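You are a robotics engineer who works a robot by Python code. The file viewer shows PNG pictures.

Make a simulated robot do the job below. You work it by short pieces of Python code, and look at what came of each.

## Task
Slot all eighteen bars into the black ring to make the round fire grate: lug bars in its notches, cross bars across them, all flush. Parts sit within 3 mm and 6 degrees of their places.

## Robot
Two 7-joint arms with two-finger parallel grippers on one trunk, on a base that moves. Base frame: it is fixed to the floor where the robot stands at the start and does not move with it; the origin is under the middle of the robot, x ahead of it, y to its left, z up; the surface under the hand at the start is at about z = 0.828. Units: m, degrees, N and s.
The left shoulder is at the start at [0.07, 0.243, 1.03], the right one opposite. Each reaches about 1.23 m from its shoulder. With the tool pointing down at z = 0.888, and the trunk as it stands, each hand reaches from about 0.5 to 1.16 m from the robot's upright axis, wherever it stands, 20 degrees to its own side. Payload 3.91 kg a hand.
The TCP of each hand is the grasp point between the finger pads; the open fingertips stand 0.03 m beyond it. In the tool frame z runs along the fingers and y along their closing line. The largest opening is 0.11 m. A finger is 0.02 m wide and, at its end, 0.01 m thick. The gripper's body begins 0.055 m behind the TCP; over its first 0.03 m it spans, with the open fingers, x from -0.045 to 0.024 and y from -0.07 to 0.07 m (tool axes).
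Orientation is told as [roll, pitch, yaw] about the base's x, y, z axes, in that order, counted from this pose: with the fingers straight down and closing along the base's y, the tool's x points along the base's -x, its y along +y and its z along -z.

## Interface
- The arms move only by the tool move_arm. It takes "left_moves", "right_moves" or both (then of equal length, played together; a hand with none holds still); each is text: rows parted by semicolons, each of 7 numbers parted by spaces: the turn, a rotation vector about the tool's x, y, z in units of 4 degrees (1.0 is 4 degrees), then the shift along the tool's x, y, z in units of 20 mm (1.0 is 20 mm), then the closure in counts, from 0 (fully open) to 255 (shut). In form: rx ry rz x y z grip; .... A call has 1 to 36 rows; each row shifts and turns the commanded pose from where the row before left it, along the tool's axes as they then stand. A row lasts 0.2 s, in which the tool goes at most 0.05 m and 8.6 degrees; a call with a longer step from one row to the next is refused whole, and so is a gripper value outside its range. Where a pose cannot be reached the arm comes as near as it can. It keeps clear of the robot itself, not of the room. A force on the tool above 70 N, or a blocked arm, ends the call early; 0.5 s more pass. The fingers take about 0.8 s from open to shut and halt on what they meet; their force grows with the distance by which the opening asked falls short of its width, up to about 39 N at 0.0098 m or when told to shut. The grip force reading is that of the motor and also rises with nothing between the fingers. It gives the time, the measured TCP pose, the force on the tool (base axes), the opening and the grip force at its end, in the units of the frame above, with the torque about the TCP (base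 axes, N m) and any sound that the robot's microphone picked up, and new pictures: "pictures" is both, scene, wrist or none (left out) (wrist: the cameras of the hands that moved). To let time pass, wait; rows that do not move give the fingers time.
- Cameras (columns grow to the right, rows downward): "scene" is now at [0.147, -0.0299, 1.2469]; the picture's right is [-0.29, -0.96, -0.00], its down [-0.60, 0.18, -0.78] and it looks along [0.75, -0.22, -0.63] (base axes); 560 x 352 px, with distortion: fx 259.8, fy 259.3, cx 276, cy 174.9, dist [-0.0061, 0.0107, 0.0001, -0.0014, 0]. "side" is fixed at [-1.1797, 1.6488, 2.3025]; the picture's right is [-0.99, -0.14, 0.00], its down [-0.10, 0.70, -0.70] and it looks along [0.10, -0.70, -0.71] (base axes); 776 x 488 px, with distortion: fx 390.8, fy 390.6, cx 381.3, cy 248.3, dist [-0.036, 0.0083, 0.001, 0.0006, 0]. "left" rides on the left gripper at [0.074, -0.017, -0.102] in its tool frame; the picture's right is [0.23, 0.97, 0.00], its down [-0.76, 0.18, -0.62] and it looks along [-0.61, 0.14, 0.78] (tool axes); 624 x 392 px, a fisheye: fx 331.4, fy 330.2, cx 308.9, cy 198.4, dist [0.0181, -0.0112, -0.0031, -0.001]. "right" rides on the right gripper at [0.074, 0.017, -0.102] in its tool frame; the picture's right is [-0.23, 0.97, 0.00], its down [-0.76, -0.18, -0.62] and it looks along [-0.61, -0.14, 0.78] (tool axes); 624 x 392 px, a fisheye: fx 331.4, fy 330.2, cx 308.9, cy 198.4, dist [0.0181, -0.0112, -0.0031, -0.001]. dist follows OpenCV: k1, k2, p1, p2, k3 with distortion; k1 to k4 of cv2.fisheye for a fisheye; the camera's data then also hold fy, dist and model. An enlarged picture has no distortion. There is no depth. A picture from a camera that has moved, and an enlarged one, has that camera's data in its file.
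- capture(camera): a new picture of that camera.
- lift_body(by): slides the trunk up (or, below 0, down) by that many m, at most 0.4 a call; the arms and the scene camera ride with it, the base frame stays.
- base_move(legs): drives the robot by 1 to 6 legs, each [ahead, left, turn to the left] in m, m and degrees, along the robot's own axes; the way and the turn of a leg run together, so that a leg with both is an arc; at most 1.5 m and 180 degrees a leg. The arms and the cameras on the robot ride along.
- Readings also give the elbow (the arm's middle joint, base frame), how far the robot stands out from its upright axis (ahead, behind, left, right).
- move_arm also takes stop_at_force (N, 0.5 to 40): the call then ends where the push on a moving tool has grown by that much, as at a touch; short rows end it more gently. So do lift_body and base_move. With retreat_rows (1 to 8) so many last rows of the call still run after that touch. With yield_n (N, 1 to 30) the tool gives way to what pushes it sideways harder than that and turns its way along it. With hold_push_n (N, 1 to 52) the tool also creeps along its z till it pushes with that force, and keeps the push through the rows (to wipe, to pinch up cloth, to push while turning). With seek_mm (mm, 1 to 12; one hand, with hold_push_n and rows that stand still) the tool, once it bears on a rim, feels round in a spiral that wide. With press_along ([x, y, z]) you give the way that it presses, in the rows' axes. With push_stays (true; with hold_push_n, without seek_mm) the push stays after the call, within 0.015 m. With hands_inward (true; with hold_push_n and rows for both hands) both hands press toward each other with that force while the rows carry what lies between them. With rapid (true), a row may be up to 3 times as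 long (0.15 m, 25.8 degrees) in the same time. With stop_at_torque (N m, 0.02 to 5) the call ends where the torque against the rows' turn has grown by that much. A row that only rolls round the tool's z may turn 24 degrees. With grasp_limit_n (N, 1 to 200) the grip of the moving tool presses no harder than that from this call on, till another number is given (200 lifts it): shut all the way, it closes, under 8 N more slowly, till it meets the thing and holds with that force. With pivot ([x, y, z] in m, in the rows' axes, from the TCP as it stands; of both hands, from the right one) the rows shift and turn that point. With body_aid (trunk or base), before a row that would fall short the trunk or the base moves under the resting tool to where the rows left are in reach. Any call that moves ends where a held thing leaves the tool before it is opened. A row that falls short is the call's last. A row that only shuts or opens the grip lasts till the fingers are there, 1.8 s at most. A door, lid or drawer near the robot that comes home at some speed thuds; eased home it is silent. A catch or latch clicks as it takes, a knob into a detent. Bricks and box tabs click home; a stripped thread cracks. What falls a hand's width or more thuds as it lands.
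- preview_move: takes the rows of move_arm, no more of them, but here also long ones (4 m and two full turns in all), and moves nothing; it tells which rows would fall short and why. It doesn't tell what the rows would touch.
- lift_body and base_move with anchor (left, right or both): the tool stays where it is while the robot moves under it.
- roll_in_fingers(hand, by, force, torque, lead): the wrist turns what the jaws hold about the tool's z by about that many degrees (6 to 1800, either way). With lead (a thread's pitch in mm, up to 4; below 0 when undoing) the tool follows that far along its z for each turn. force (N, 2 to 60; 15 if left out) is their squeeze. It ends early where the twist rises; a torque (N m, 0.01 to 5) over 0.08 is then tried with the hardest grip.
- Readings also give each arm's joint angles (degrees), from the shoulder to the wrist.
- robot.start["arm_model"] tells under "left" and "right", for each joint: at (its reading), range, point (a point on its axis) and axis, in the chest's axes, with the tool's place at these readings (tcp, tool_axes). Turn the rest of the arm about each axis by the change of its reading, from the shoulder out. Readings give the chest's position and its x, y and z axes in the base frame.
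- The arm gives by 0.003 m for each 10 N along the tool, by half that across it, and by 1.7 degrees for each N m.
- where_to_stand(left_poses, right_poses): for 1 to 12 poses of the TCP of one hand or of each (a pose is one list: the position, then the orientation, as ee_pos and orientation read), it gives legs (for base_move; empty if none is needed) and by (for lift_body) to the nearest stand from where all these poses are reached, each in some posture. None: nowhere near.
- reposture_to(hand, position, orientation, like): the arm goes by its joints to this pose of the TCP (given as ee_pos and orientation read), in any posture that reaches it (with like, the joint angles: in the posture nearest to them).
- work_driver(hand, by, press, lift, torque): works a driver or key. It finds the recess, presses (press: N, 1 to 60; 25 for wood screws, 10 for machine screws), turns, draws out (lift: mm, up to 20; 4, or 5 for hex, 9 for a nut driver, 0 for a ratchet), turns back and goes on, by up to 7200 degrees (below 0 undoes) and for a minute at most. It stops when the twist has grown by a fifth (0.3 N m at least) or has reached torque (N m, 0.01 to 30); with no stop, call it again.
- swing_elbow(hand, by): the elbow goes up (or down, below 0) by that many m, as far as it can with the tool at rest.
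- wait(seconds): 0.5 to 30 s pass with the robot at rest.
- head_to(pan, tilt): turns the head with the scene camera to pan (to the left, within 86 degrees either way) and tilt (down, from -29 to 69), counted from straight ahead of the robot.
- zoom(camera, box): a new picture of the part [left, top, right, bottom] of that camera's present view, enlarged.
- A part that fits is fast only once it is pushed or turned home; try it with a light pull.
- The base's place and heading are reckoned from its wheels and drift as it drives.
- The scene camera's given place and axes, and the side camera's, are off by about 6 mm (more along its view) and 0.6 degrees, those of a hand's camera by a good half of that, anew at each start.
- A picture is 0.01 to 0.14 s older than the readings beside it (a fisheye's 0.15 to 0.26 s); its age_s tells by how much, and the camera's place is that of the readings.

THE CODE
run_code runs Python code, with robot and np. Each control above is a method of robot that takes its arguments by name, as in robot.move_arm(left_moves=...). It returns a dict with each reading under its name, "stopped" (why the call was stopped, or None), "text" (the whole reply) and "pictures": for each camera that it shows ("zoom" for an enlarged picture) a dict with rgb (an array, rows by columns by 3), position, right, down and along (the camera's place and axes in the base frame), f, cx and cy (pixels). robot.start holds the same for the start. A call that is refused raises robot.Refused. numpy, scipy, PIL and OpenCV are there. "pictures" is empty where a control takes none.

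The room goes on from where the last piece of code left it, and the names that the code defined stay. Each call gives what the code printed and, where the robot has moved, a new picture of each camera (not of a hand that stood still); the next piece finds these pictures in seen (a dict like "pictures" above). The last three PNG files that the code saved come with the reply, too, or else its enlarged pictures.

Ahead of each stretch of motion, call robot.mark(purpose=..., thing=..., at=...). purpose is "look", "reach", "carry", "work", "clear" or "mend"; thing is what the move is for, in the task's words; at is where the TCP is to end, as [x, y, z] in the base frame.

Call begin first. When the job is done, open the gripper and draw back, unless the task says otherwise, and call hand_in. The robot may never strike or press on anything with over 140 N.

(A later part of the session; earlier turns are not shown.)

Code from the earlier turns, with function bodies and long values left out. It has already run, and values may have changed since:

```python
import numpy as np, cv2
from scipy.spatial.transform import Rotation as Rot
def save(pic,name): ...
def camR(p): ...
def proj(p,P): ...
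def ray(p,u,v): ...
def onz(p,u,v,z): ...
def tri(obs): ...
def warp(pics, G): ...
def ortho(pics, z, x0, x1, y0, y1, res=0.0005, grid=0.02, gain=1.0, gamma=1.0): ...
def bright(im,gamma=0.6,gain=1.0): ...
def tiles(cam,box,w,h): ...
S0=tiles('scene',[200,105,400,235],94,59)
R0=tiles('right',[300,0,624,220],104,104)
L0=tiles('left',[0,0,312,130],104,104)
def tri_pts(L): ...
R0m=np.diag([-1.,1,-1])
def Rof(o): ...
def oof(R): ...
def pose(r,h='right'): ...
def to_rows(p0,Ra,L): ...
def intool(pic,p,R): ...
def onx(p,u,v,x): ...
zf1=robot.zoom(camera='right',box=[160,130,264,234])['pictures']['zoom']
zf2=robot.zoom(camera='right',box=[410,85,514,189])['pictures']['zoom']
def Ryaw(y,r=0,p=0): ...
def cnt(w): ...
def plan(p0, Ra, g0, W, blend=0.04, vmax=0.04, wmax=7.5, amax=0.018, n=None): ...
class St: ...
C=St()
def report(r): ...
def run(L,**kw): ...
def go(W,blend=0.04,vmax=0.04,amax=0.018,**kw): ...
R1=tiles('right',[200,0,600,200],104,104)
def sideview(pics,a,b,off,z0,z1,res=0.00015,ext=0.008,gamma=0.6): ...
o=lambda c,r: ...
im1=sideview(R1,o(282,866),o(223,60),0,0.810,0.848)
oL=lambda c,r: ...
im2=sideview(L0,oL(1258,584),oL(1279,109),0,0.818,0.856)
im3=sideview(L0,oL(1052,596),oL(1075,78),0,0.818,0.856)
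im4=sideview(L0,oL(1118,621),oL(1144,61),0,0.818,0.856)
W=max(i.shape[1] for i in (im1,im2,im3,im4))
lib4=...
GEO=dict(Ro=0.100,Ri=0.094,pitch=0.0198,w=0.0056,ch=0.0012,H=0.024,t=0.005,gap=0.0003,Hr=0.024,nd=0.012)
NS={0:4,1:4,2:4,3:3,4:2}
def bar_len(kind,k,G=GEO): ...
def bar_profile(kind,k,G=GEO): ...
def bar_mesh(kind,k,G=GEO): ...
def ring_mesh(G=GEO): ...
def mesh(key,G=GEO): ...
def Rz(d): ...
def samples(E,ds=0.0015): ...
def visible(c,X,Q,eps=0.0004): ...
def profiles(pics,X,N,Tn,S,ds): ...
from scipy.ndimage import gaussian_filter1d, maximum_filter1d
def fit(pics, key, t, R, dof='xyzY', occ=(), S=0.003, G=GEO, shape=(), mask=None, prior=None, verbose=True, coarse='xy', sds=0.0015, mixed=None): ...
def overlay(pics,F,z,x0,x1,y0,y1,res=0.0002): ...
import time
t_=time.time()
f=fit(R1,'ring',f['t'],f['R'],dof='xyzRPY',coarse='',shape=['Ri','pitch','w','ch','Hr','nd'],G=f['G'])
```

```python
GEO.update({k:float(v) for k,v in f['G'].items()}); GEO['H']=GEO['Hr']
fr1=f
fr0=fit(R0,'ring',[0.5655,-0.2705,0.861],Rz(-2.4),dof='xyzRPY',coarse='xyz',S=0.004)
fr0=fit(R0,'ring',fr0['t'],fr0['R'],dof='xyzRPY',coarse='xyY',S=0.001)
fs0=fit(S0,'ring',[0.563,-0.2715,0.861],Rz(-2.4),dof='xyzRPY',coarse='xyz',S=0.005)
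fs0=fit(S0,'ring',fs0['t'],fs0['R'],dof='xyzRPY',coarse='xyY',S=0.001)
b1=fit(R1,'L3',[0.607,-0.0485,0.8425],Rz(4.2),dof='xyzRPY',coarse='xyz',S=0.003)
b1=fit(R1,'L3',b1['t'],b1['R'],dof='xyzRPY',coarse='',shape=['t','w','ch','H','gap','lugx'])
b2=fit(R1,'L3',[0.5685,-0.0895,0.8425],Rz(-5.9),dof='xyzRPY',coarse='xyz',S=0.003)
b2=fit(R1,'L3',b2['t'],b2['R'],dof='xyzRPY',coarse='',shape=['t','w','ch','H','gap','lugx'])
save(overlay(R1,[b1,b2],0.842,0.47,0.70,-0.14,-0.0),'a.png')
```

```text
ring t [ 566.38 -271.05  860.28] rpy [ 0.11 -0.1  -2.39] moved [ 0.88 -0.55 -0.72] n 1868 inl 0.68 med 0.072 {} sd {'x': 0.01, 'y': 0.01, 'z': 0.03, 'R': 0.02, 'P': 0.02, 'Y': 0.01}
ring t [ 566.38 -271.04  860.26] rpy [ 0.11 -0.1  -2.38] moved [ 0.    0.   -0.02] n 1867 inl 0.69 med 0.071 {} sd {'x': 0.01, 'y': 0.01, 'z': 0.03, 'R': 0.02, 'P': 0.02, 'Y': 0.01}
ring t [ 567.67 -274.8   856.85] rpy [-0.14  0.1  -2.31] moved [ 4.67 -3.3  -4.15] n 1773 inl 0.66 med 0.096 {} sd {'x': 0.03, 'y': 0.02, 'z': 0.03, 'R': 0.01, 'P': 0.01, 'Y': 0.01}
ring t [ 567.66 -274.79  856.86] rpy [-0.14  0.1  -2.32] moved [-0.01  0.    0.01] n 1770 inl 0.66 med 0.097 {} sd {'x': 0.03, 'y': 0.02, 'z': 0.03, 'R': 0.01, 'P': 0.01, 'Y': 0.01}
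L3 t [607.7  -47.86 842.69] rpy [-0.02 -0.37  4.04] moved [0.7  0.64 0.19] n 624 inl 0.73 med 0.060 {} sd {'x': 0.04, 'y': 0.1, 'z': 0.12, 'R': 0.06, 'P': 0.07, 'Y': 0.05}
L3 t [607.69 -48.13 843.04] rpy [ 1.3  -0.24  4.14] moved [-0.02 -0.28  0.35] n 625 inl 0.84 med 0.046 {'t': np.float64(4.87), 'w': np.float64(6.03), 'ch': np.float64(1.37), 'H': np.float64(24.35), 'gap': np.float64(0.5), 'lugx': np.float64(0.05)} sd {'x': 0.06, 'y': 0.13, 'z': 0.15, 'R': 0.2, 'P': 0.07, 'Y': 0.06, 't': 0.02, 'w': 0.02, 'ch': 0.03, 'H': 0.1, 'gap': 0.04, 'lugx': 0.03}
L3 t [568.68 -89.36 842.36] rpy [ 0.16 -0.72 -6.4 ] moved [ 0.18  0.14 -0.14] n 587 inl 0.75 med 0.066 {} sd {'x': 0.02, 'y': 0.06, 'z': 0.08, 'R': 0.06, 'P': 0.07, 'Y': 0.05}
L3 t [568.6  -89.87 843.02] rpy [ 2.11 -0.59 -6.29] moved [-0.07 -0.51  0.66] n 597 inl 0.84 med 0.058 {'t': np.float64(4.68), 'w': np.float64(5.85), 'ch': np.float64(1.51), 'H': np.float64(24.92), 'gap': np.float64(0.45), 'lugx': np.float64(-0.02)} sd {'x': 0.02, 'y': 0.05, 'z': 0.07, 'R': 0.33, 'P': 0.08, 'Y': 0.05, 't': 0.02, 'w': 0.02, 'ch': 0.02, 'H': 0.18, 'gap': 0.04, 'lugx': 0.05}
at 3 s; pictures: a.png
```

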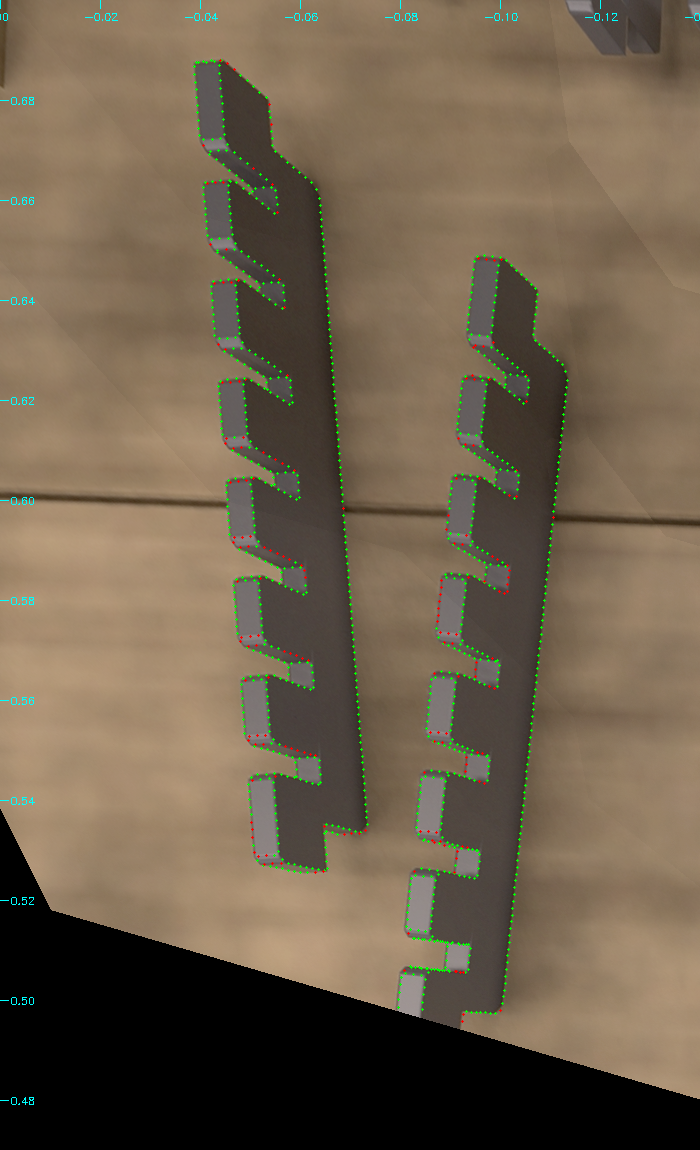

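```python
GEO.update(t=0.0049,gap=0.00045,ch=0.0013)
VIEWS=[dict(name='R0',pics=R0,cmd=pose(robot.start),meas=pose(robot.start),ring=fr0),dict(name='R1',pics=R1,cmd=(C.p.copy(),C.R.copy()),meas=pose(C.last),ring=fr1)]
robot.mark(purpose='reach',thing='lug bar standing on the table',at=[0.567,-0.096,0.863])
r=go([([0.567,-0.11,0.945],Ryaw(-6.3),cnt(0.03)),([0.567,-0.096,0.90],Ryaw(-6.3),cnt(0.024))],blend=0.06,pictures='wrist')
def view(name,boxes=None):
    P=[robot.zoom(camera='right',box=b)['pictures']['zoom'] for b in (boxes or [[250,0,400,150],[240,110,400,270],[230,0,430,20],[110,0,290,180],[0,0,200,200],[360,0,560,200]])]
    v=dict(name=name,pics=P,cmd=(C.p.copy(),C.R.copy()),meas=pose(C.last)); VIEWS.append(v); return v
v=view('h1')
q=intool(v['pics'][0],*v['meas']); print(q['position'],q['right'],q['along'],[p_['f'] for p_ in v['pics']])
save(bright(v['pics'][0]),'a.png'); save(bright(v['pics'][2]),'b.png')
```

```text
t 6.1 stop None pos [ 0.5647 -0.0938  0.9034] ori [0.0, 0.0, -5.9] meas-cmd [-2.3  2.2  3.4] [0.  0.  0.4] F [0.0, 0.1, -0.2] T [0.02, -0.03, 0.01] open 0.0248 gf 0.1 {}
[ 0.0724563   0.01724337 -0.1004    ] [-0.22832781  0.97362788 -0.0031    ] [-0.60791661 -0.14005259  0.7816    ] [1127.3, 1231.6, 875.1, 842.9, 458.1, 642.5]
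at 6 s; pictures: scene, right, side, a.png, b.png
```

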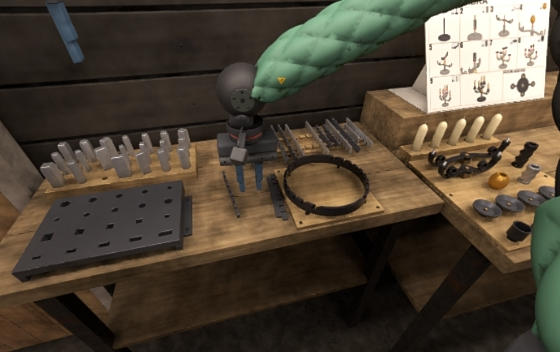

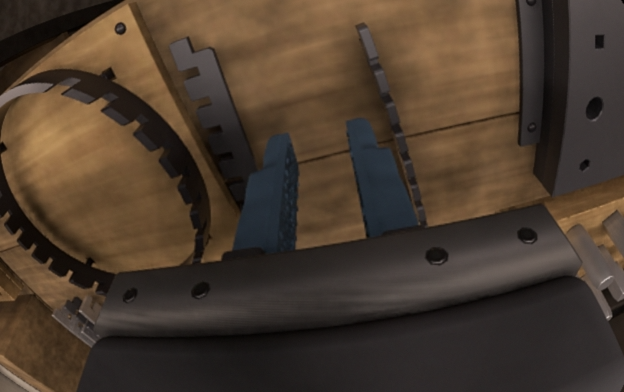

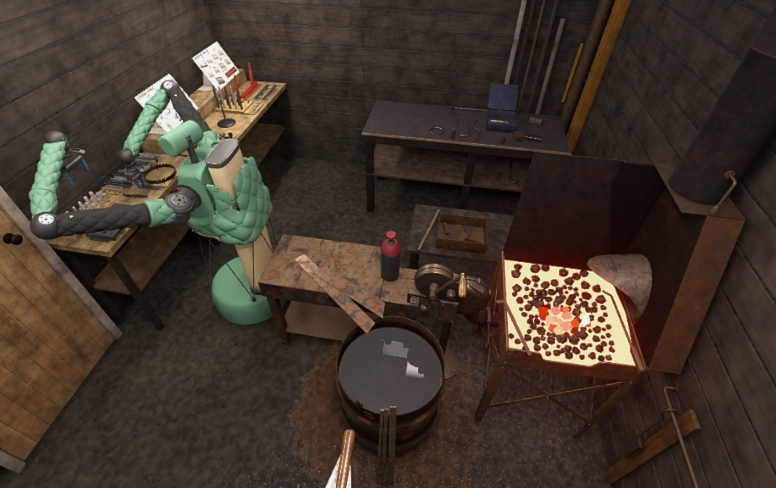

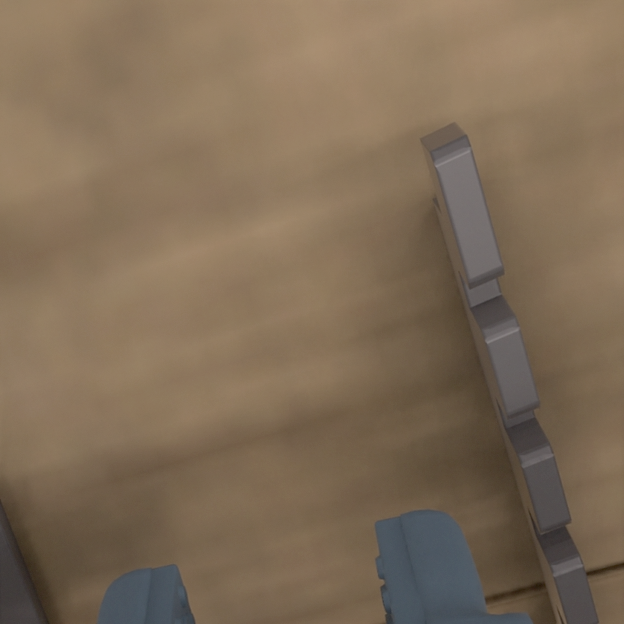

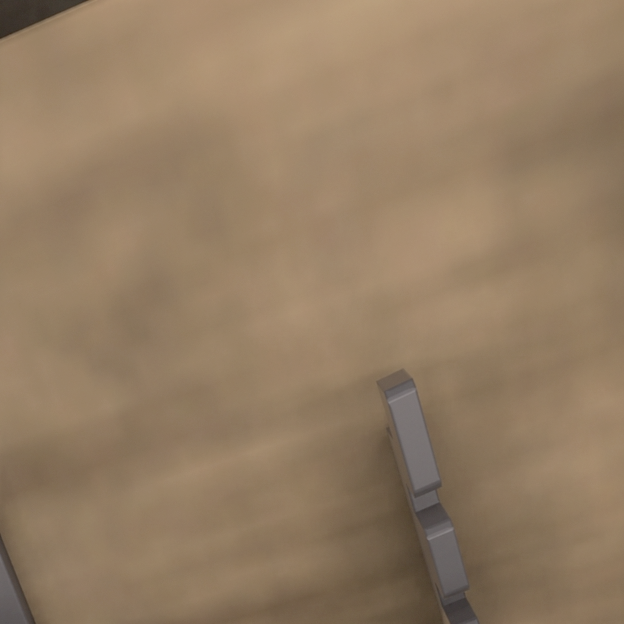

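```python
print(r['text'])
z=robot.zoom(camera='scene',box=[215,150,325,235])['pictures']['zoom']; save(bright(z),'a.png')
save(bright(v['pics'][3]),'b.png')
save(ortho(v['pics'],0.824,0.44,0.72,-0.24,0.0,res=0.0003,gamma=0.6),'c.png')
print([ (np.round(a,3).tolist(),g) for a,_,g in plan(VIEWS[1]['cmd'][0],VIEWS[1]['cmd'][1],120,[([0.567,-0.11,0.945],Ryaw(-6.3),cnt(0.03)),([0.567,-0.096,0.90],Ryaw(-6.3),cnt(0.024))],blend=0.06)])
```

```text
t: 6.1
left_ee_pos: [0.6193, 0.2011, 1.1728]
left_orientation: [0.0, 0.1, 0.1]
left_force: [0.4, -0.9, 0.2]
left_ft_torque: [0.01, 0.0, 0.0]
left_opening: 0.1101
left_gripper_force: 0.2
left_joint angles: [117.8, 49.4, -84.5, 113.0, -62.4, 106.4, -111.4]
left_elbow: [0.4043, 0.6303, 1.2092]
right_ee_pos: [0.5647, -0.0938, 0.9034]
right_orientation: [0.0, 0.0, -5.9]
right_force: [0.0, 0.1, -0.2]
right_ft_torque: [0.02, -0.03, 0.01]
right_opening: 0.0248
right_gripper_force: 0.1
right_joint angles: [-49.1, 144.9, 53.2, 129.6, -69.7, 62.5, -95.2]
right_elbow: [0.4322, -0.5295, 1.3172]
right joints allow a turn about the tool's z of: [270.0, -80.0]
trunk travel left (down, up): [-0.475, 0.465]
robot x, y, heading: [0.0013, 0.0006, 0.2]
stands out: [0.678, 0.27, 0.713, 0.623]
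chest position: [0.0085, 0.0012, 1.0293]
chest axes: [[1.0, 0.0001, -0.0086], [-0.0001, 1.0, -0.0009], [0.0086, 0.0009, 1.0]]
head pan, tilt: [-16.7, 38.4]
[([0.556, -0.291, 0.997], 123), ([0.557, -0.267, 0.99], 131), ([0.559, -0.233, 0.981], 143), ([0.561, -0.2, 0.971], 154), ([0.563, -0.166, 0.961], 166), ([0.565, -0.134, 0.948], 178), ([0.567, -0.108, 0.925], 190), ([0.567, -0.098, 0.906], 197), ([0.567, -0.096, 0.9], 199)]
at 6 s; pictures: a.png, b.png, c.png
```

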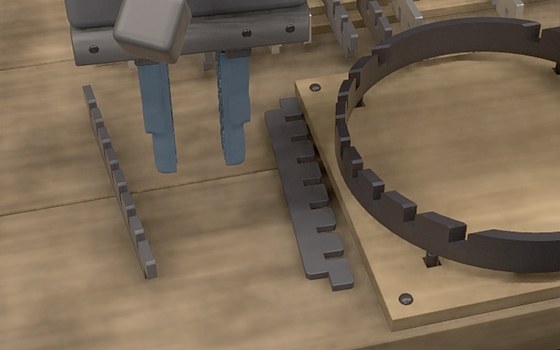

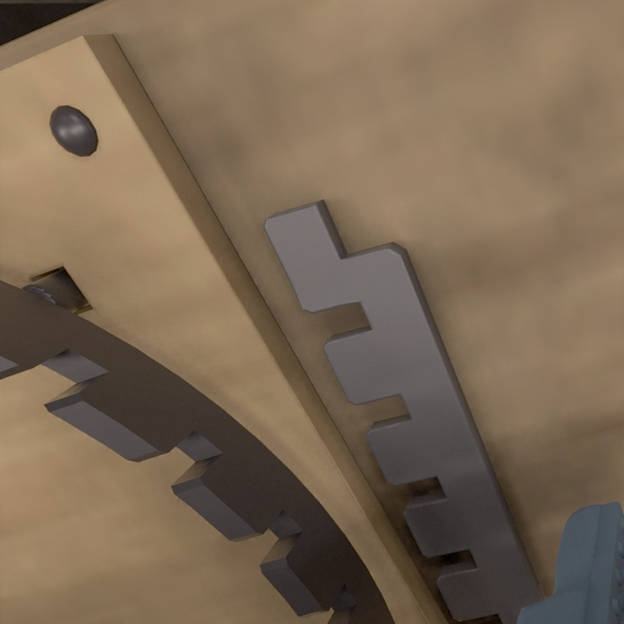

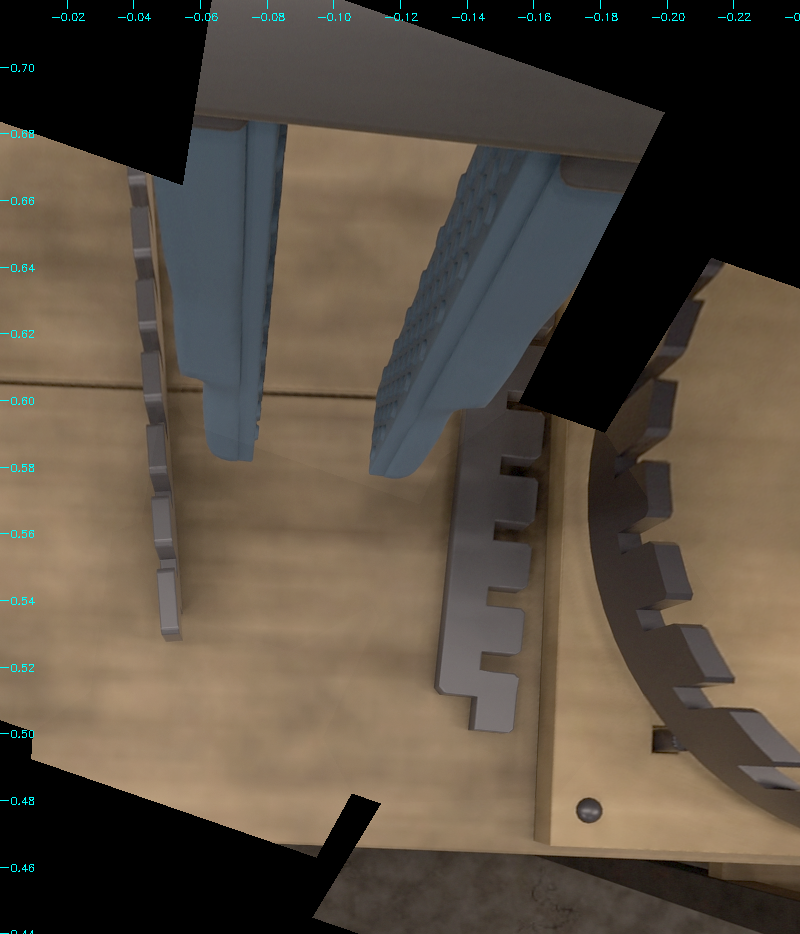

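```python
# body mask in camera frame from the raw picture
raw=r['pictures']['right']; Rc=camR(raw)
d1=Rc@ray(raw,200,260); d2=Rc@ray(raw,480,212); nb=np.cross(d1,d2); nb/=np.linalg.norm(nb)
if nb@(Rc@ray(raw,312,50))<0: nb=-nb
def bodymask(pics):
    Rc=camR(pics[0]); c=pics[0]['position']
    def m(X):
        D=(X-c)@Rc.T; D/=np.linalg.norm(D,axis=1)[:,None]; return D@nb>0.015
    return m
P=v['pics']; m=bodymask(P)
f=fit(P,'ring',[0.565,-0.2705,0.862],Rz(-2.3),dof='xyzRPY',coarse='xyz',S=0.004,mask=m)
f=fit(P,'ring',f['t'],f['R'],dof='xyzRPY',coarse='xyY',S=0.001,mask=m); v['ring']=f
g=fit(P,'L3',b1['t'],Rz(4.1),dof='xyzRPY',coarse='xyz',S=0.004,mask=m)
g=fit(P,'L3',g['t'],g['R'],dof='xyzRPY',coarse='xyY',S=0.001,mask=m); v['b1']=g
Rflat=Rz(-5.8)@Rot.from_euler('x',90,degrees=True).as_matrix(); print(Rflat[:,2])
h=fit(P,'L3',[0.580,-0.161,0.8215],Rflat,dof='xyzRPY',coarse='xyz',S=0.004,mask=m,occ=[('ring',f['t'],f['R'])])
h=fit(P,'L3',h['t'],h['R'],dof='xyzRPY',coarse='xyz',S=0.001,mask=m,occ=[('ring',f['t'],f['R'])]); v['flat']=h
save(overlay(P,[f,g,h],0.84,0.44,0.70,-0.38,-0.02,res=0.0003),'a.png')
zf=robot.zoom(camera='right',box=[265,100,375,210])['pictures']['zoom']; save(bright(zf),'b.png')
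```

```text
ring t [ 564.63 -269.46  858.91] rpy [-0.06 -0.12 -2.38] moved [-0.37  1.04 -3.09] n 1111 inl 0.77 med 0.076 {} sd {'x': 0.01, 'y': 0.02, 'z': 0.03, 'R': 0.01, 'P': 0.02, 'Y': 0.01}
ring t [ 564.63 -269.46  858.91] rpy [-0.06 -0.12 -2.38] moved [-0.  0.  0.] n 1111 inl 0.77 med 0.076 {} sd {'x': 0.01, 'y': 0.02, 'z': 0.03, 'R': 0.01, 'P': 0.02, 'Y': 0.01}
L3 t [606.8  -46.85 841.91] rpy [0.18 0.51 4.1 ] moved [-0.88  1.29 -1.13] n 453 inl 0.72 med 0.093 {} sd {'x': 0.07, 'y': 0.02, 'z': 0.13, 'R': 0.06, 'P': 0.13, 'Y': 0.02}
L3 t [606.79 -46.85 841.95] rpy [0.19 0.55 4.1 ] moved [-0.02 -0.    0.04] n 453 inl 0.72 med 0.092 {} sd {'x': 0.07, 'y': 0.02, 'z': 0.13, 'R': 0.06, 'P': 0.13, 'Y': 0.02}
[-1.01056297e-01 -9.94880709e-01  2.22044605e-16]
L3 t [ 580.3  -162.67  819.73] rpy [88.89 -0.19 -5.68] moved [ 0.3  -1.67 -1.77] n 365 inl 0.74 med 0.083 {} sd {'x': 0.04, 'y': 0.04, 'z': 0.08, 'R': 0.24, 'P': 0.04, 'Y': 0.11}
L3 t [ 580.31 -162.69  819.69] rpy [88.88 -0.21 -5.67] moved [ 0.02 -0.02 -0.04] n 365 inl 0.74 med 0.083 {} sd {'x': 0.04, 'y': 0.04, 'z': 0.08, 'R': 0.24, 'P': 0.04, 'Y': 0.11}
at 6 s; pictures: a.png, b.png
```

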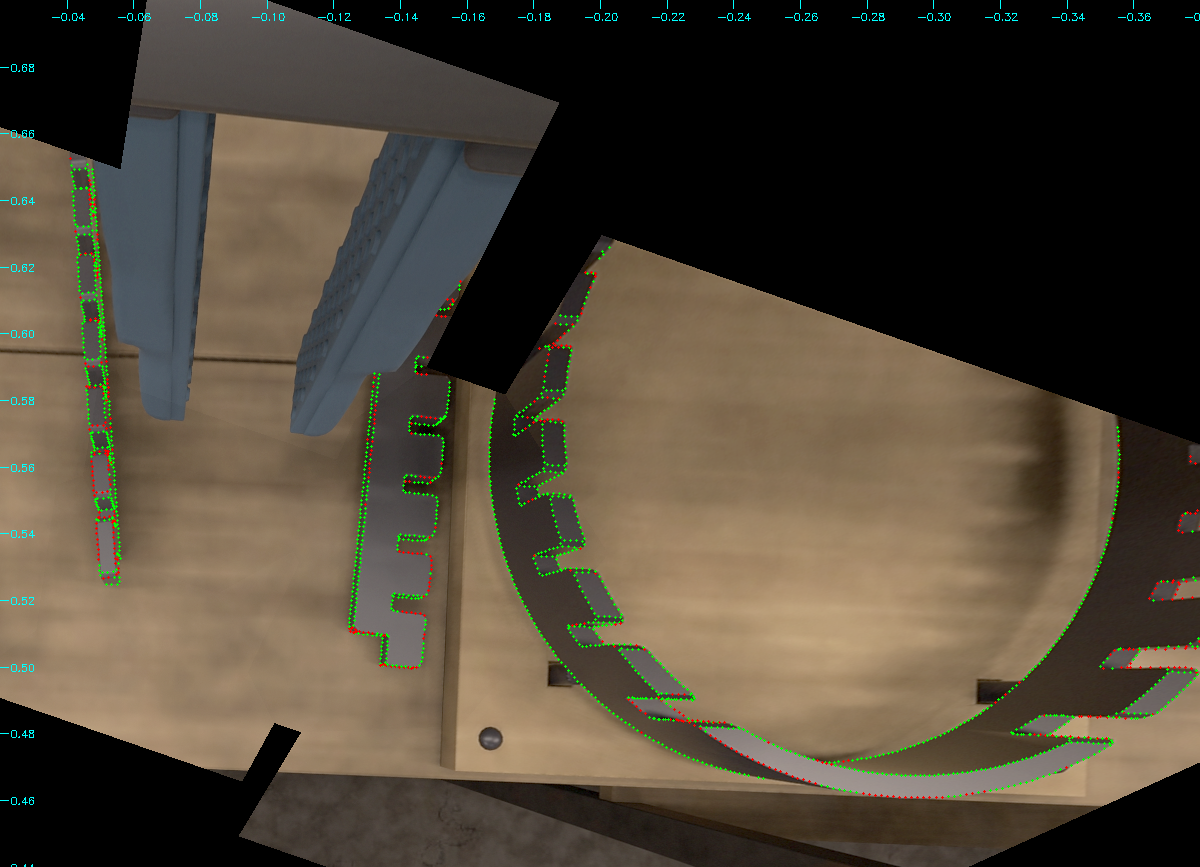

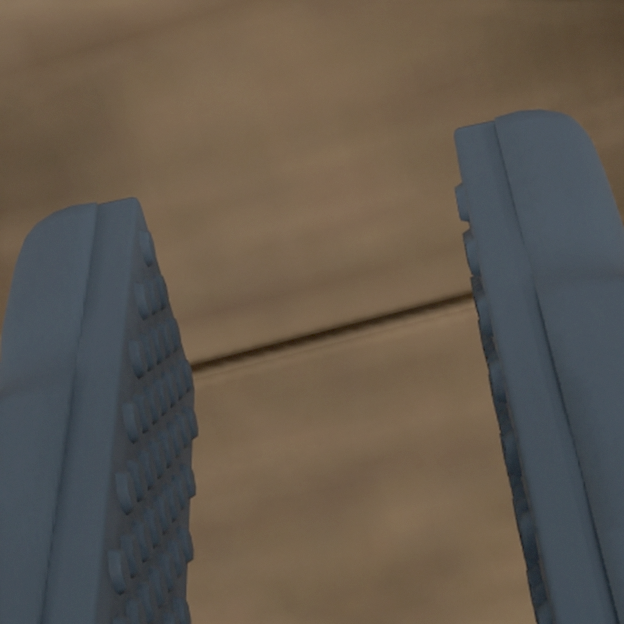

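```python
from scipy.optimize import least_squares
# nominal mount from the readings
Ms=[(Rm.T@(V['pics'][0]['position']-pm), Rm.T@camR(V['pics'][0]).T) for V in VIEWS for pm,Rm in [V['meas']]]
MNp=np.mean([a for a,b in Ms],0); MNR=Rot.from_matrix([b for a,b in Ms]).mean().as_matrix()  # cam axes (columns) in tool
print(MNp,MNR.T.round(4))
obs=[(zf1,286,153,1,-1,.1097),(zf1,371,328,-1,-1,.1097),(zf2,149,193,1,1,.1097),(zf2,145,370,-1,1,.1097),(zf,137,198,1,-1,.0248),(zf,191,368,-1,-1,.0248),(zf,455,131,1,1,.0248)]
def resf(x):
    pc=x[:3]; Rc=Rot.from_rotvec(x[3:6]).as_matrix()@MNR; a,e=x[6:8]; out=[]
    for pic,u,v_,sx,sy,op in obs:
        q=Rc.T@(np.array([sx*a,sy*(op/2+e),0.03])-pc); out+=[(pic['f']*q[0]/q[2]+pic['cx']-u)/1.5,(pic['f']*q[1]/q[2]+pic['cy']-v_)/1.5]
    return np.r_[out,x[3:6]/np.radians(0.2)]
s=least_squares(resf,np.r_[MNp,0,0,0,0.0095,0]); print((s.x[:3]*1000).round(2),np.degrees(s.x[3:6]).round(2),s.x[6:]*1000,s.fun.round(1))
```

```text
[ 0.0721029   0.01725567 -0.10061851] [[-0.2262  0.9741 -0.0028]
 [-0.7605 -0.1784 -0.6244]
 [-0.6087 -0.1391  0.7811]]
[  75.05   11.06 -104.68] [ 0.05 -0.01 -0.09] [9.23585724 0.78898375] [-0.  -0.5 -0.8 -5.3  0.1  0.4 -0.7 -4.7  0.6  0.   0.9  9.2 -0.2 -0.
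  0.3 -0.1 -0.5]
at 6 s; pictures: none, as the robot has not moved
```

```python
PC=np.array([0.0750,0.0111,-0.1046]); RC=MNR.copy()
def toolof(pic):
    Rt=camR(pic).T@MNR.T; return pic['position']-Rt@MNp,Rt
def setcam(pic,pt,Rt):
    q=dict(pic); q['position']=pt+Rt@PC; M=Rt@RC; q['right'],q['down'],q['along']=M.T; return q
def corr(pics):
    pt,Rt=toolof(pics[0]); return [setcam(p_,pt,Rt) for p_ in pics]
def tocorr(pics,t,R):
    c=corr(pics)[0]; A=camR(c).T@camR(pics[0]); return c['position']+A@(t-pics[0]['position']),A@R
for V in VIEWS:
    t_,R_=tocorr(V['pics'],V['ring']['t'],V['ring']['R']); print(V['name'],(t_*1000).round(2),((toolof(V['pics'][0])[0]-V['meas'][0])*1000).round(2))
tb,Rb=tocorr(v['pics'],v['b1']['t'],v['b1']['R']); print(tb)
tf,Rf=tocorr(v['pics'],v['flat']['t'],v['flat']['R']); print('flat',tf)
def rebase(pic=None):
    pic=pic or robot.capture(camera='right')['pictures']['right']
    C.p,C.R=toolof(pic)
rebase(v['pics'][0]); print(C.p,oof(C.R))
W=[([tb[0],tb[1],tb[2]+0.03+0.025],Ryaw(4.1),cnt(0.022))]
L=plan(C.p,C.R,C.g,W,vmax=0.025,amax=0.012); print(robot.preview_move(right_moves=to_rows(C.p,C.R,L))['text'])
robot.mark(purpose='reach',thing='lug bar standing on the table',at=[tb[0],tb[1],tb[2]+0.02])
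r=run(L); print(r['right_joint angles'])
BOX=[[250,0,400,150],[240,110,400,270],[230,0,430,20]]
def view(name,boxes=None):
    P=[robot.zoom(camera='right',box=b)['pictures']['zoom'] for b in (boxes or BOX)]
    V=dict(name=name,pics=P,cp=corr(P),cmd=(C.p.copy(),C.R.copy()),meas=pose(C.last),tool=toolof(P[0])); VIEWS.append(V)
    print('cam-tool - cmd',((V['tool'][0]-C.p)*1000).round(2),np.degrees(Rot.from_matrix(V['tool'][1]@C.R.T).as_rotvec()).round(2)); return V
v=view('h2'); m=bodymask(v['cp'])
g=fit(v['cp'],'L3',tb,Rz(4.1),dof='xyzRPY',coarse='xyz',S=0.004,mask=m)
g=fit(v['cp'],'L3',g['t'],g['R'],dof='xyzRPY',coarse='xyY',S=0.001,mask=m)
save(overlay(v['cp'],[g],0.846,0.50,0.70,-0.10,-0.0),'a.png')
```

```text
R0 [ 563.49 -277.2   864.25] [-0.15  0.53 -0.48]
R1 [ 562.06 -276.75  865.44] [ 0.58 -0.45  0.75]
h1 [ 561.11 -275.28  862.89] [-0.47 -0.07 -0.28]
[ 0.60326168 -0.05267294  0.84592759]
flat [ 0.57678733 -0.16850965  0.82367023]
[ 0.56423242 -0.09386921  0.90312462] [ 0.02926049  0.0382212  -6.02410793]
every row is in reach
t 7.6 stop None pos [ 0.604  -0.052   0.9003] ori [0.0, -0.1, 3.9] meas-cmd [ 0.7  0.7 -0.6] [ 0.01 -0.1  -0.2 ] F [0.2, -0.7, 0.1] T [-0.02, 0.01, -0.02] open 0.0229 gf 0.1 {}
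[-58.7, 146.5, 63.1, 123.2, -72.6, 69.6, -103.3]
cam-tool - cmd [ 0.56 -1.03 -0.17] [-0.24  0.06 -0.1 ]
L3 t [604.35 -50.65 846.43] rpy [-0.21  0.11  4.41] moved [1.09 2.02 0.5 ] n 530 inl 0.65 med 0.061 {} sd {'x': 0.03, 'y': 0.01, 'z': 0.1, 'R': 0.05, 'P': 0.09, 'Y': 0.01}
L3 t [604.37 -50.66 846.41] rpy [-0.18  0.11  4.42] moved [ 0.02 -0.01 -0.02] n 529 inl 0.65 med 0.059 {} sd {'x': 0.04, 'y': 0.01, 'z': 0.1, 'R': 0.05, 'P': 0.09, 'Y': 0.01}
at 8 s; pictures: scene, right, side, a.png
```

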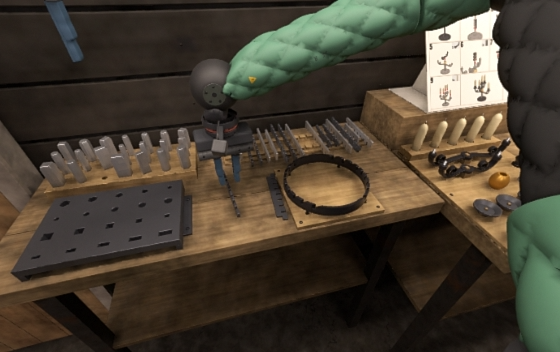

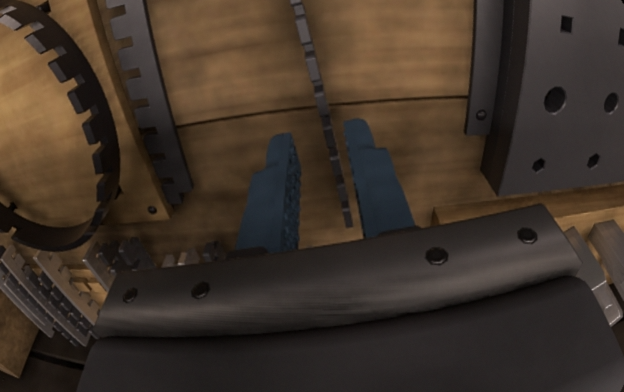

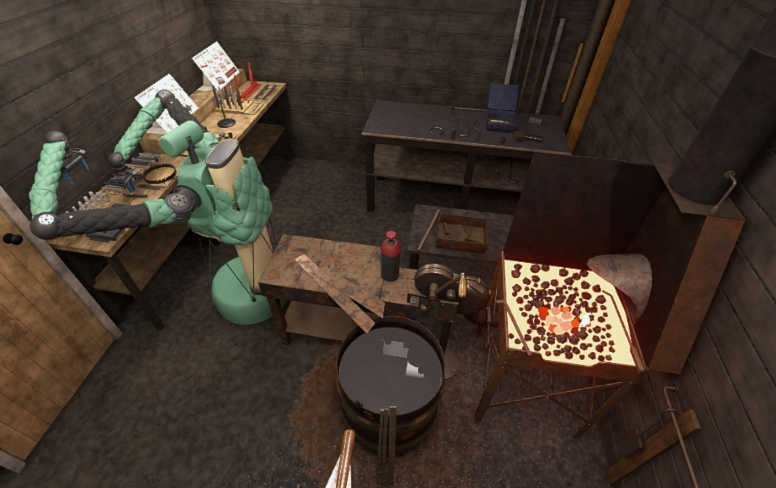

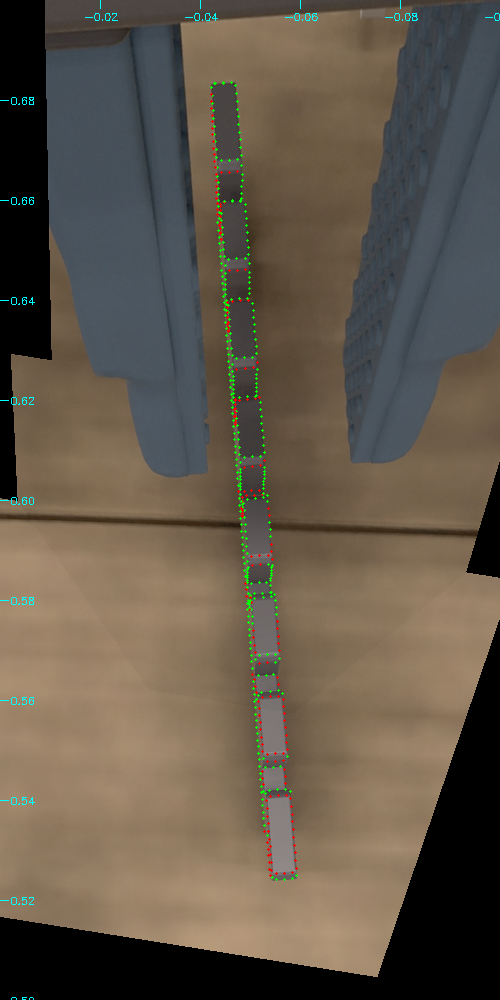

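```python
RING=dict(t=np.array([0.5615,-0.2755,0.8635]),yaw=-2.35)
def slot(kind,k):
    Rr=Rz(RING['yaw'])
    return (RING['t']+Rr@np.array([k*GEO['pitch'],0,0]),RING['yaw']-90) if kind=='L' else (RING['t']+Rr@np.array([0,k*GEO['pitch'],0]),RING['yaw'])
def grab(g,depth,v):
    C.p,C.R=v['tool'][0].copy(),v['tool'][1].copy()
    yaw=g['e'][2]; dR=Rz(yaw-oof(C.R)[2])
    T=g['t']+[0,0,0.03-depth]
    mid=np.r_[T[:2],g['t'][2]+0.03+0.006]
    L=plan(C.p,C.R,C.g,[(mid,dR@C.R,C.g),(T,dR@C.R,C.g)],blend=0.008,vmax=0.016,amax=0.009)
    L.append((T,dR@C.R,C.g)); L.append((T,dR@C.R,255))
    return run(L)
r=grab(g,0.016,v)
v=view('g1'); m=bodymask(v['cp'])
def heldfit(v,key,depth,occ=(),x0=0.0,S=0.003):
    pt,Rt=v['tool']; t0=pt+Rt@np.array([x0,0,0.03-depth]); R0_=Rt@R0m; m=bodymask(v['cp'])
    g=fit(v['cp'],key,t0,R0_,dof='xyzRPY',coarse='xyz',S=S,mask=m,occ=occ,prior={'R':30},verbose=False)
    g=fit(v['cp'],key,g['t'],g['R'],dof='xyzRPY',coarse='xyY',S=0.001,mask=m,occ=occ,prior={'R':30})
    g['tt']=Rt.T@(g['t']-pt); g['Rt']=Rt.T@g['R']
    print('  in tool',(g['tt']*1000).round(2),Rot.from_matrix(R0m.T@g['Rt']).as_euler('xyz',degrees=True).round(2)); return g
g=heldfit(v,'L3',0.016)
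save(overlay(v['cp'],[g],0.846,0.50,0.70,-0.10,-0.0),'a.png')
```

```text
t 9.6 stop None pos [ 0.6041 -0.049   0.86  ] ori [0.1, -0.1, 4.4] meas-cmd [-0.3  1.7 -0.4] [ 0.34 -0.15 -0.02] F [0.2, 0.2, 0.6] T [0.04, -0.05, -0.03] open 0.0047 gf 39.3 {'left_mean force': [-0.17, 0.18, -0.13], 'right_mean force': [0.22, -0.47, 0.5]}
cam-tool - cmd [-0.79  0.64 -0.35] [ 0.04  0.06 -0.11]
L3 t [603.05 -50.04 844.24] rpy [-0.2   0.52  4.29] moved [-0. -0. -0.] n 267 inl 0.73 med 0.079 {} sd {'x': 0.04, 'y': 0.02, 'z': 0.09, 'R': 0.02, 'P': 0.2, 'Y': 0.03}
  in tool [ 0.49  0.08 15.83] [-0.02  0.39 -0.02]
at 10 s; pictures: scene, right, side, a.png
```

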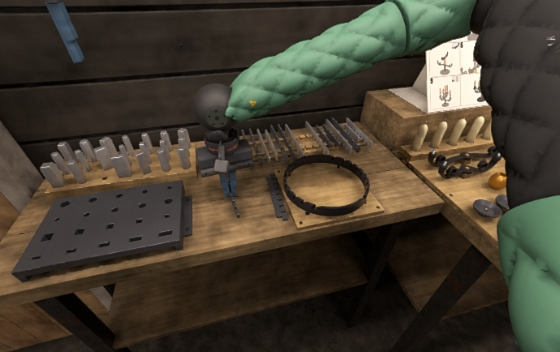

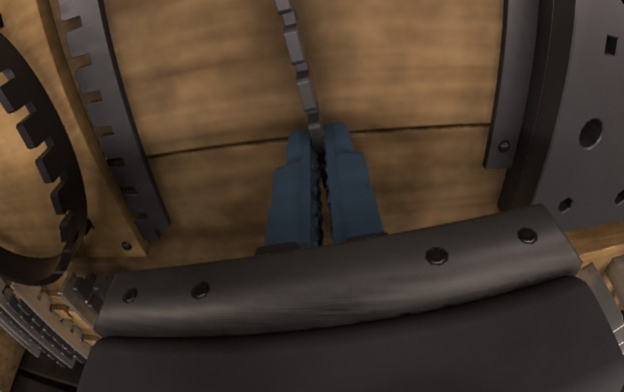

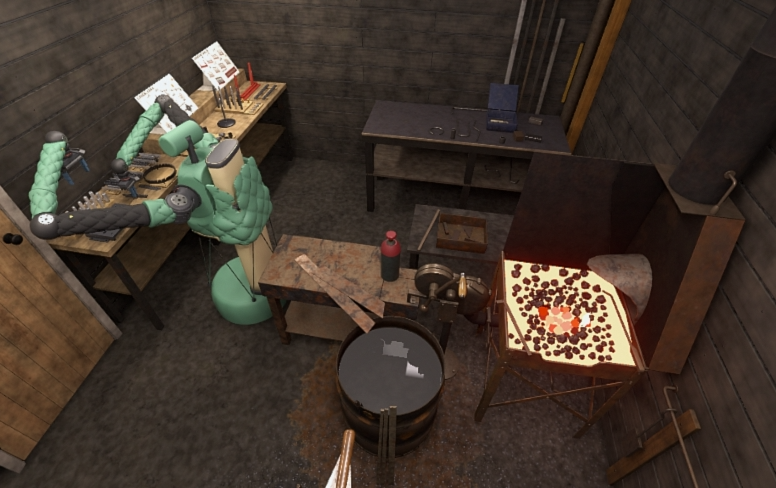

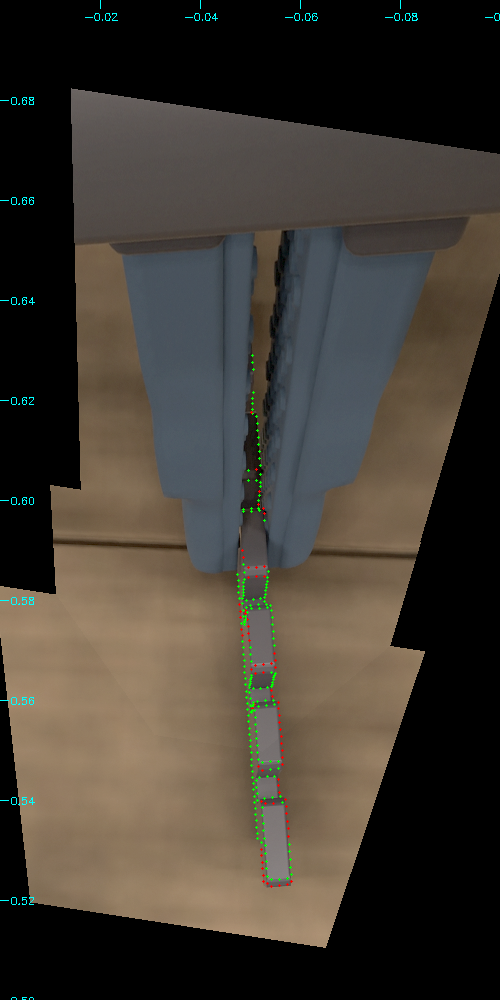

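```python
def carry(kind,k,g,v,hov=0.010,lift=0.065,back=None):
    C.p,C.R=v['tool'][0].copy(),v['tool'][1].copy()
    s,yaw=slot(kind,k); Rt=Ryaw(yaw); tt=g['tt']*[1,0,1]
    T=s+[0,0,GEO['H']+hov]-Rt@tt
    zc=max(C.p[2]+lift,T[2]+0.02)
    robot.mark(purpose='carry',thing='lug bar' if kind=='L' else 'cross bar',at=(T-[0,0,GEO['H']+hov]).round(4).tolist())
    W=[(np.r_[C.p[:2],zc],C.R,255),(np.r_[T[:2],zc],Rt,255),(T,Rt,255)]
    L=plan(C.p,C.R,255,W,blend=[0.03,0.02],vmax=0.035,amax=0.014)
    pv=robot.preview_move(right_moves=to_rows(C.p,C.R,L))['text']
    assert pv=='every row is in reach',pv
    r=run(L); print(len(L),r['right_joint angles']); return r
r=carry('L',3,g,v)
BOXR=BOX+[[100,0,300,200],[370,0,570,200],[100,100,300,280],[350,70,550,250]]
v=view('p1',BOXR); m=bodymask(v['cp'])
g=heldfit(v,'L3',0.0145)
f=fit(v['cp'],'ring',RING['t'],Rz(RING['yaw']),dof='xyzRPY',coarse='xyz',S=0.005,mask=m,occ=[('L3',g['t'],g['R'])])
f=fit(v['cp'],'ring',f['t'],f['R'],dof='xyzRPY',coarse='xyY',S=0.001,mask=m,occ=[('L3',g['t'],g['R'])]); v['ringc']=f
save(overlay(v['cp'],[f,g],0.8635,0.44,0.70,-0.40,-0.15,res=0.00025),'a.png')
```

```text
t 14.1 stop None pos [ 0.6216 -0.2783  0.9112] ori [0.2, 0.1, -92.0] meas-cmd [ 0.7  0.1 -1.7] [ 0.09 -0.2   0.35] F [0.3, 0.7, -0.8] T [0.01, -0.01, 0.0] open 0.0047 gf 38.8 {}
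18 [-47.6, 124.4, 49.2, 124.8, -73.8, 73.9, -29.3]
cam-tool - cmd [2.83 1.81 0.42] [ 0.33 -0.09  0.22]
L3 t [ 623.88 -275.85  897.89] rpy [ 6.000e-02  1.600e-01 -9.216e+01] moved [-0.    0.01  0.04] n 266 inl 0.74 med 0.036 {} sd {'x': 0.02, 'y': 0.03, 'z': 0.09, 'R': 0.02, 'P': 0.19, 'Y': 0.03}
  in tool [ 0.68  0.1  15.45] [-0.01 -0.18 -0.03]
ring t [ 564.4  -271.76  863.81] rpy [-0.02  0.07 -2.41] moved [2.9  3.74 0.31] n 936 inl 0.88 med 0.044 {} sd {'x': 0.01, 'y': 0.01, 'z': 0.02, 'R': 0.02, 'P': 0.02, 'Y': 0.01}
ring t [ 564.4  -271.77  863.81] rpy [-0.02  0.07 -2.41] moved [-0. -0. -0.] n 935 inl 0.88 med 0.043 {} sd {'x': 0.01, 'y': 0.01, 'z': 0.02, 'R': 0.02, 'P': 0.02, 'Y': 0.01}
at 14 s; pictures: scene, right, side, a.png
```

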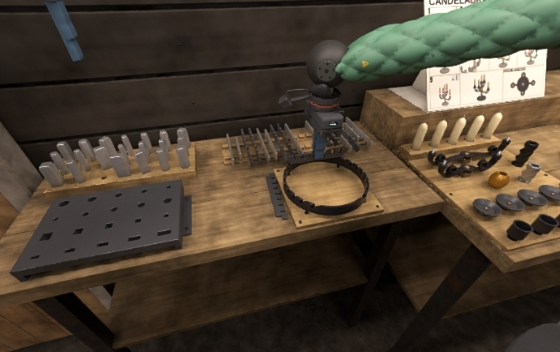

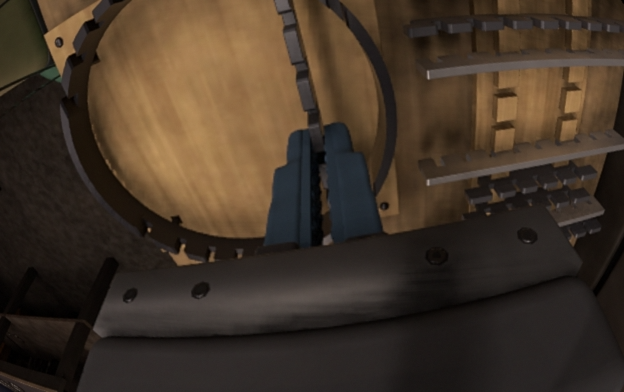

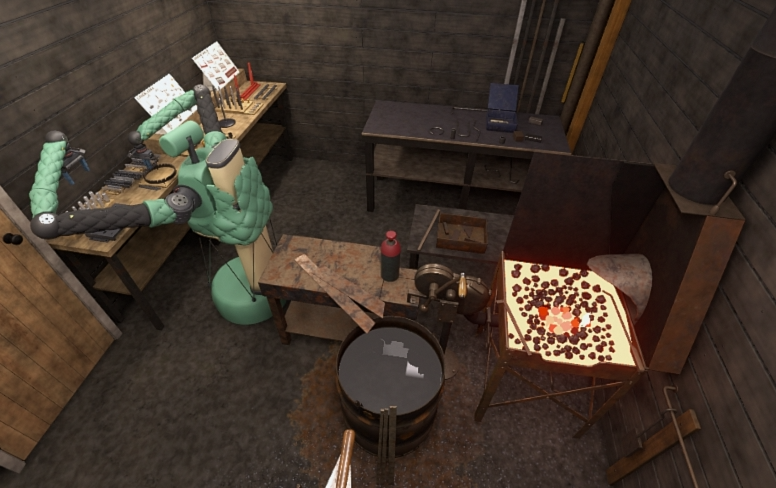

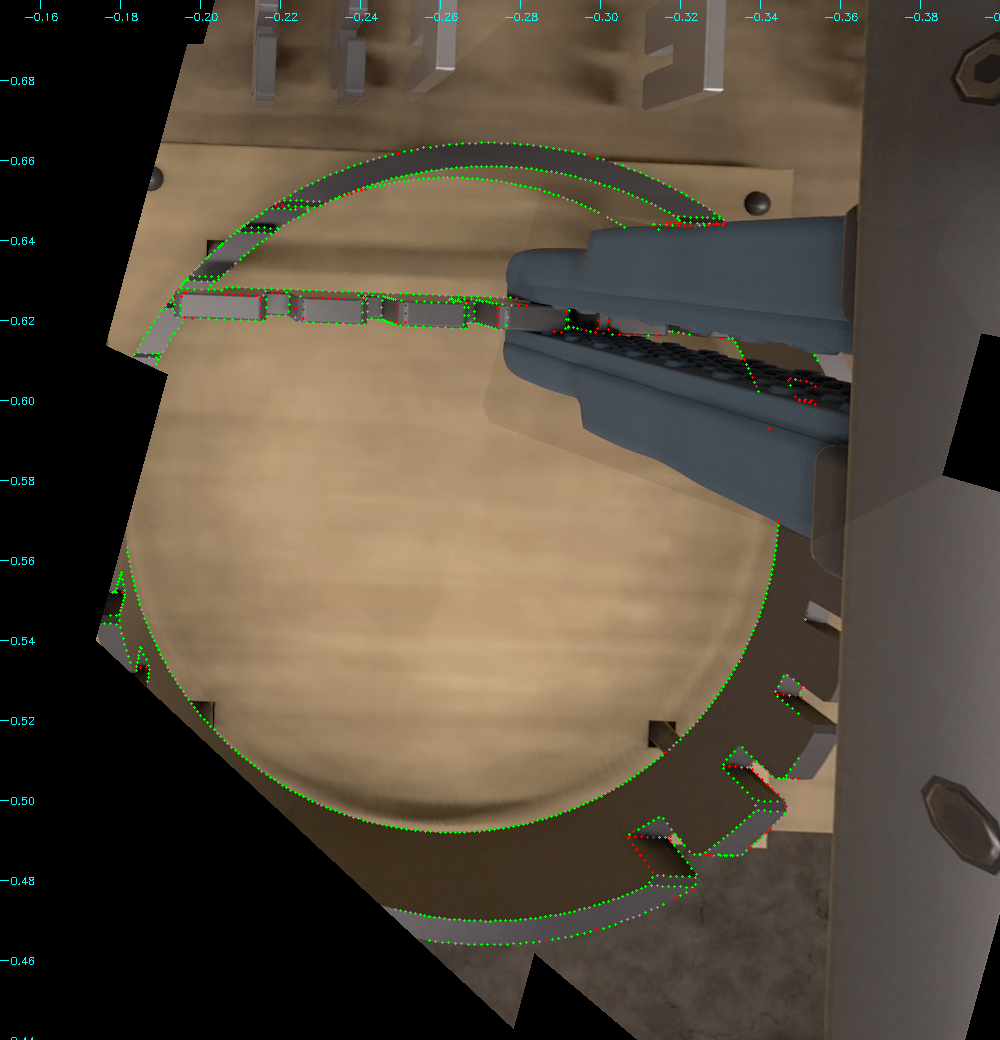

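```python
MNp=np.array([0.074,0.017,-0.102])
RING['t']=np.array([0.5643,-0.2742,0.8622]); RING['yaw']=-2.38
def slotT(kind,k,f):
    if kind=='L': return f['t']+f['R']@np.array([k*GEO['pitch'],0,0]), f['R']@Rz(-90)
    return f['t']+f['R']@np.array([0,k*GEO['pitch'],0]), f['R']
def target(kind,k,f,g,h,usepitch=False):
    s,Rs=slotT(kind,k,f); Rt=Rs@(g['Rt'].T if usepitch else R0m)
    return s+Rs[:,2]*h-Rt@g['tt'],Rt
def err(kind,k,f,g):
    s,Rs=slotT(kind,k,f); e=Rs.T@(g['t']-s)*1000; a=Rot.from_matrix(Rs.T@g['R']).as_euler('xyz',degrees=True)
    print('  bar vs slot: along %.2f across %.2f up %.2f  rpy'%tuple(e),a.round(2)); return e,a
err('L',3,f,g)
C.p,C.R=v['tool'][0].copy(),v['tool'][1].copy()
T,Rt=target('L',3,f,g,GEO['H']+0.002)
r=go([(T,Rt,255)],vmax=0.005,amax=0.004)
BOXR=BOX+[[100,0,300,200],[370,0,570,200],[100,100,300,280],[350,70,550,250],[120,0,330,15],[380,0,600,15]]
def ringfit(v,occ,S=0.004):
    m=bodymask(v['cp'])
    f=fit(v['cp'],'ring',RING['t'],Rz(RING['yaw']),dof='xyzRPY',coarse='xyz',S=S,mask=m,occ=occ,verbose=False)
    f=fit(v['cp'],'ring',f['t'],f['R'],dof='xyzRPY',coarse='xyY',S=0.001,mask=m,occ=occ); v['ringc']=f; return f
v=view('p1b',BOXR)
g=heldfit(v,'L3',0.0145); f=ringfit(v,[('L3',g['t'],g['R'])]); err('L',3,f,g)
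z=robot.zoom(camera='scene',box=[280,135,374,200])['pictures']['zoom']; save(bright(z),'a.png')
save(bright(v['pics'][2]),'b.png')
```

```text
bar vs slot: along 1.60 across 0.09 up 34.15  rpy [0.13 0.18 0.25]
t 15.3 stop None pos [ 0.6217 -0.2763  0.9038] ori [-0.1, -0.1, -92.7] meas-cmd [-2.  -1.4 -1. ] [-0.08  0.03 -0.29] F [0.1, -0.4, -1.7] T [-0.01, -0.01, 0.01] open 0.0047 gf 38.9 {}
cam-tool - cmd [-0.11 -2.43 -1.53] [-0.05  0.1  -0.22]
L3 t [ 623.71 -276.67  887.95] rpy [ -0.17  -0.4  -92.65] moved [0.   0.01 0.03] n 263 inl 0.73 med 0.037 {} sd {'x': 0.02, 'y': 0.03, 'z': 0.09, 'R': 0.02, 'P': 0.18, 'Y': 0.03}
  in tool [ 0.71  0.1  15.29] [-0.   -0.33 -0.03]
ring t [ 564.67 -276.01  862.76] rpy [-0.04  0.06 -2.4 ] moved [ 0. -0. -0.] n 1005 inl 0.88 med 0.041 {} sd {'x': 0.01, 'y': 0.01, 'z': 0.01, 'R': 0.01, 'P': 0.01, 'Y': 0.01}
  bar vs slot: along -1.79 across -0.47 up 25.25  rpy [-0.11 -0.36 -0.25]
at 15 s; pictures: scene, right, side, a.png, b.png
```

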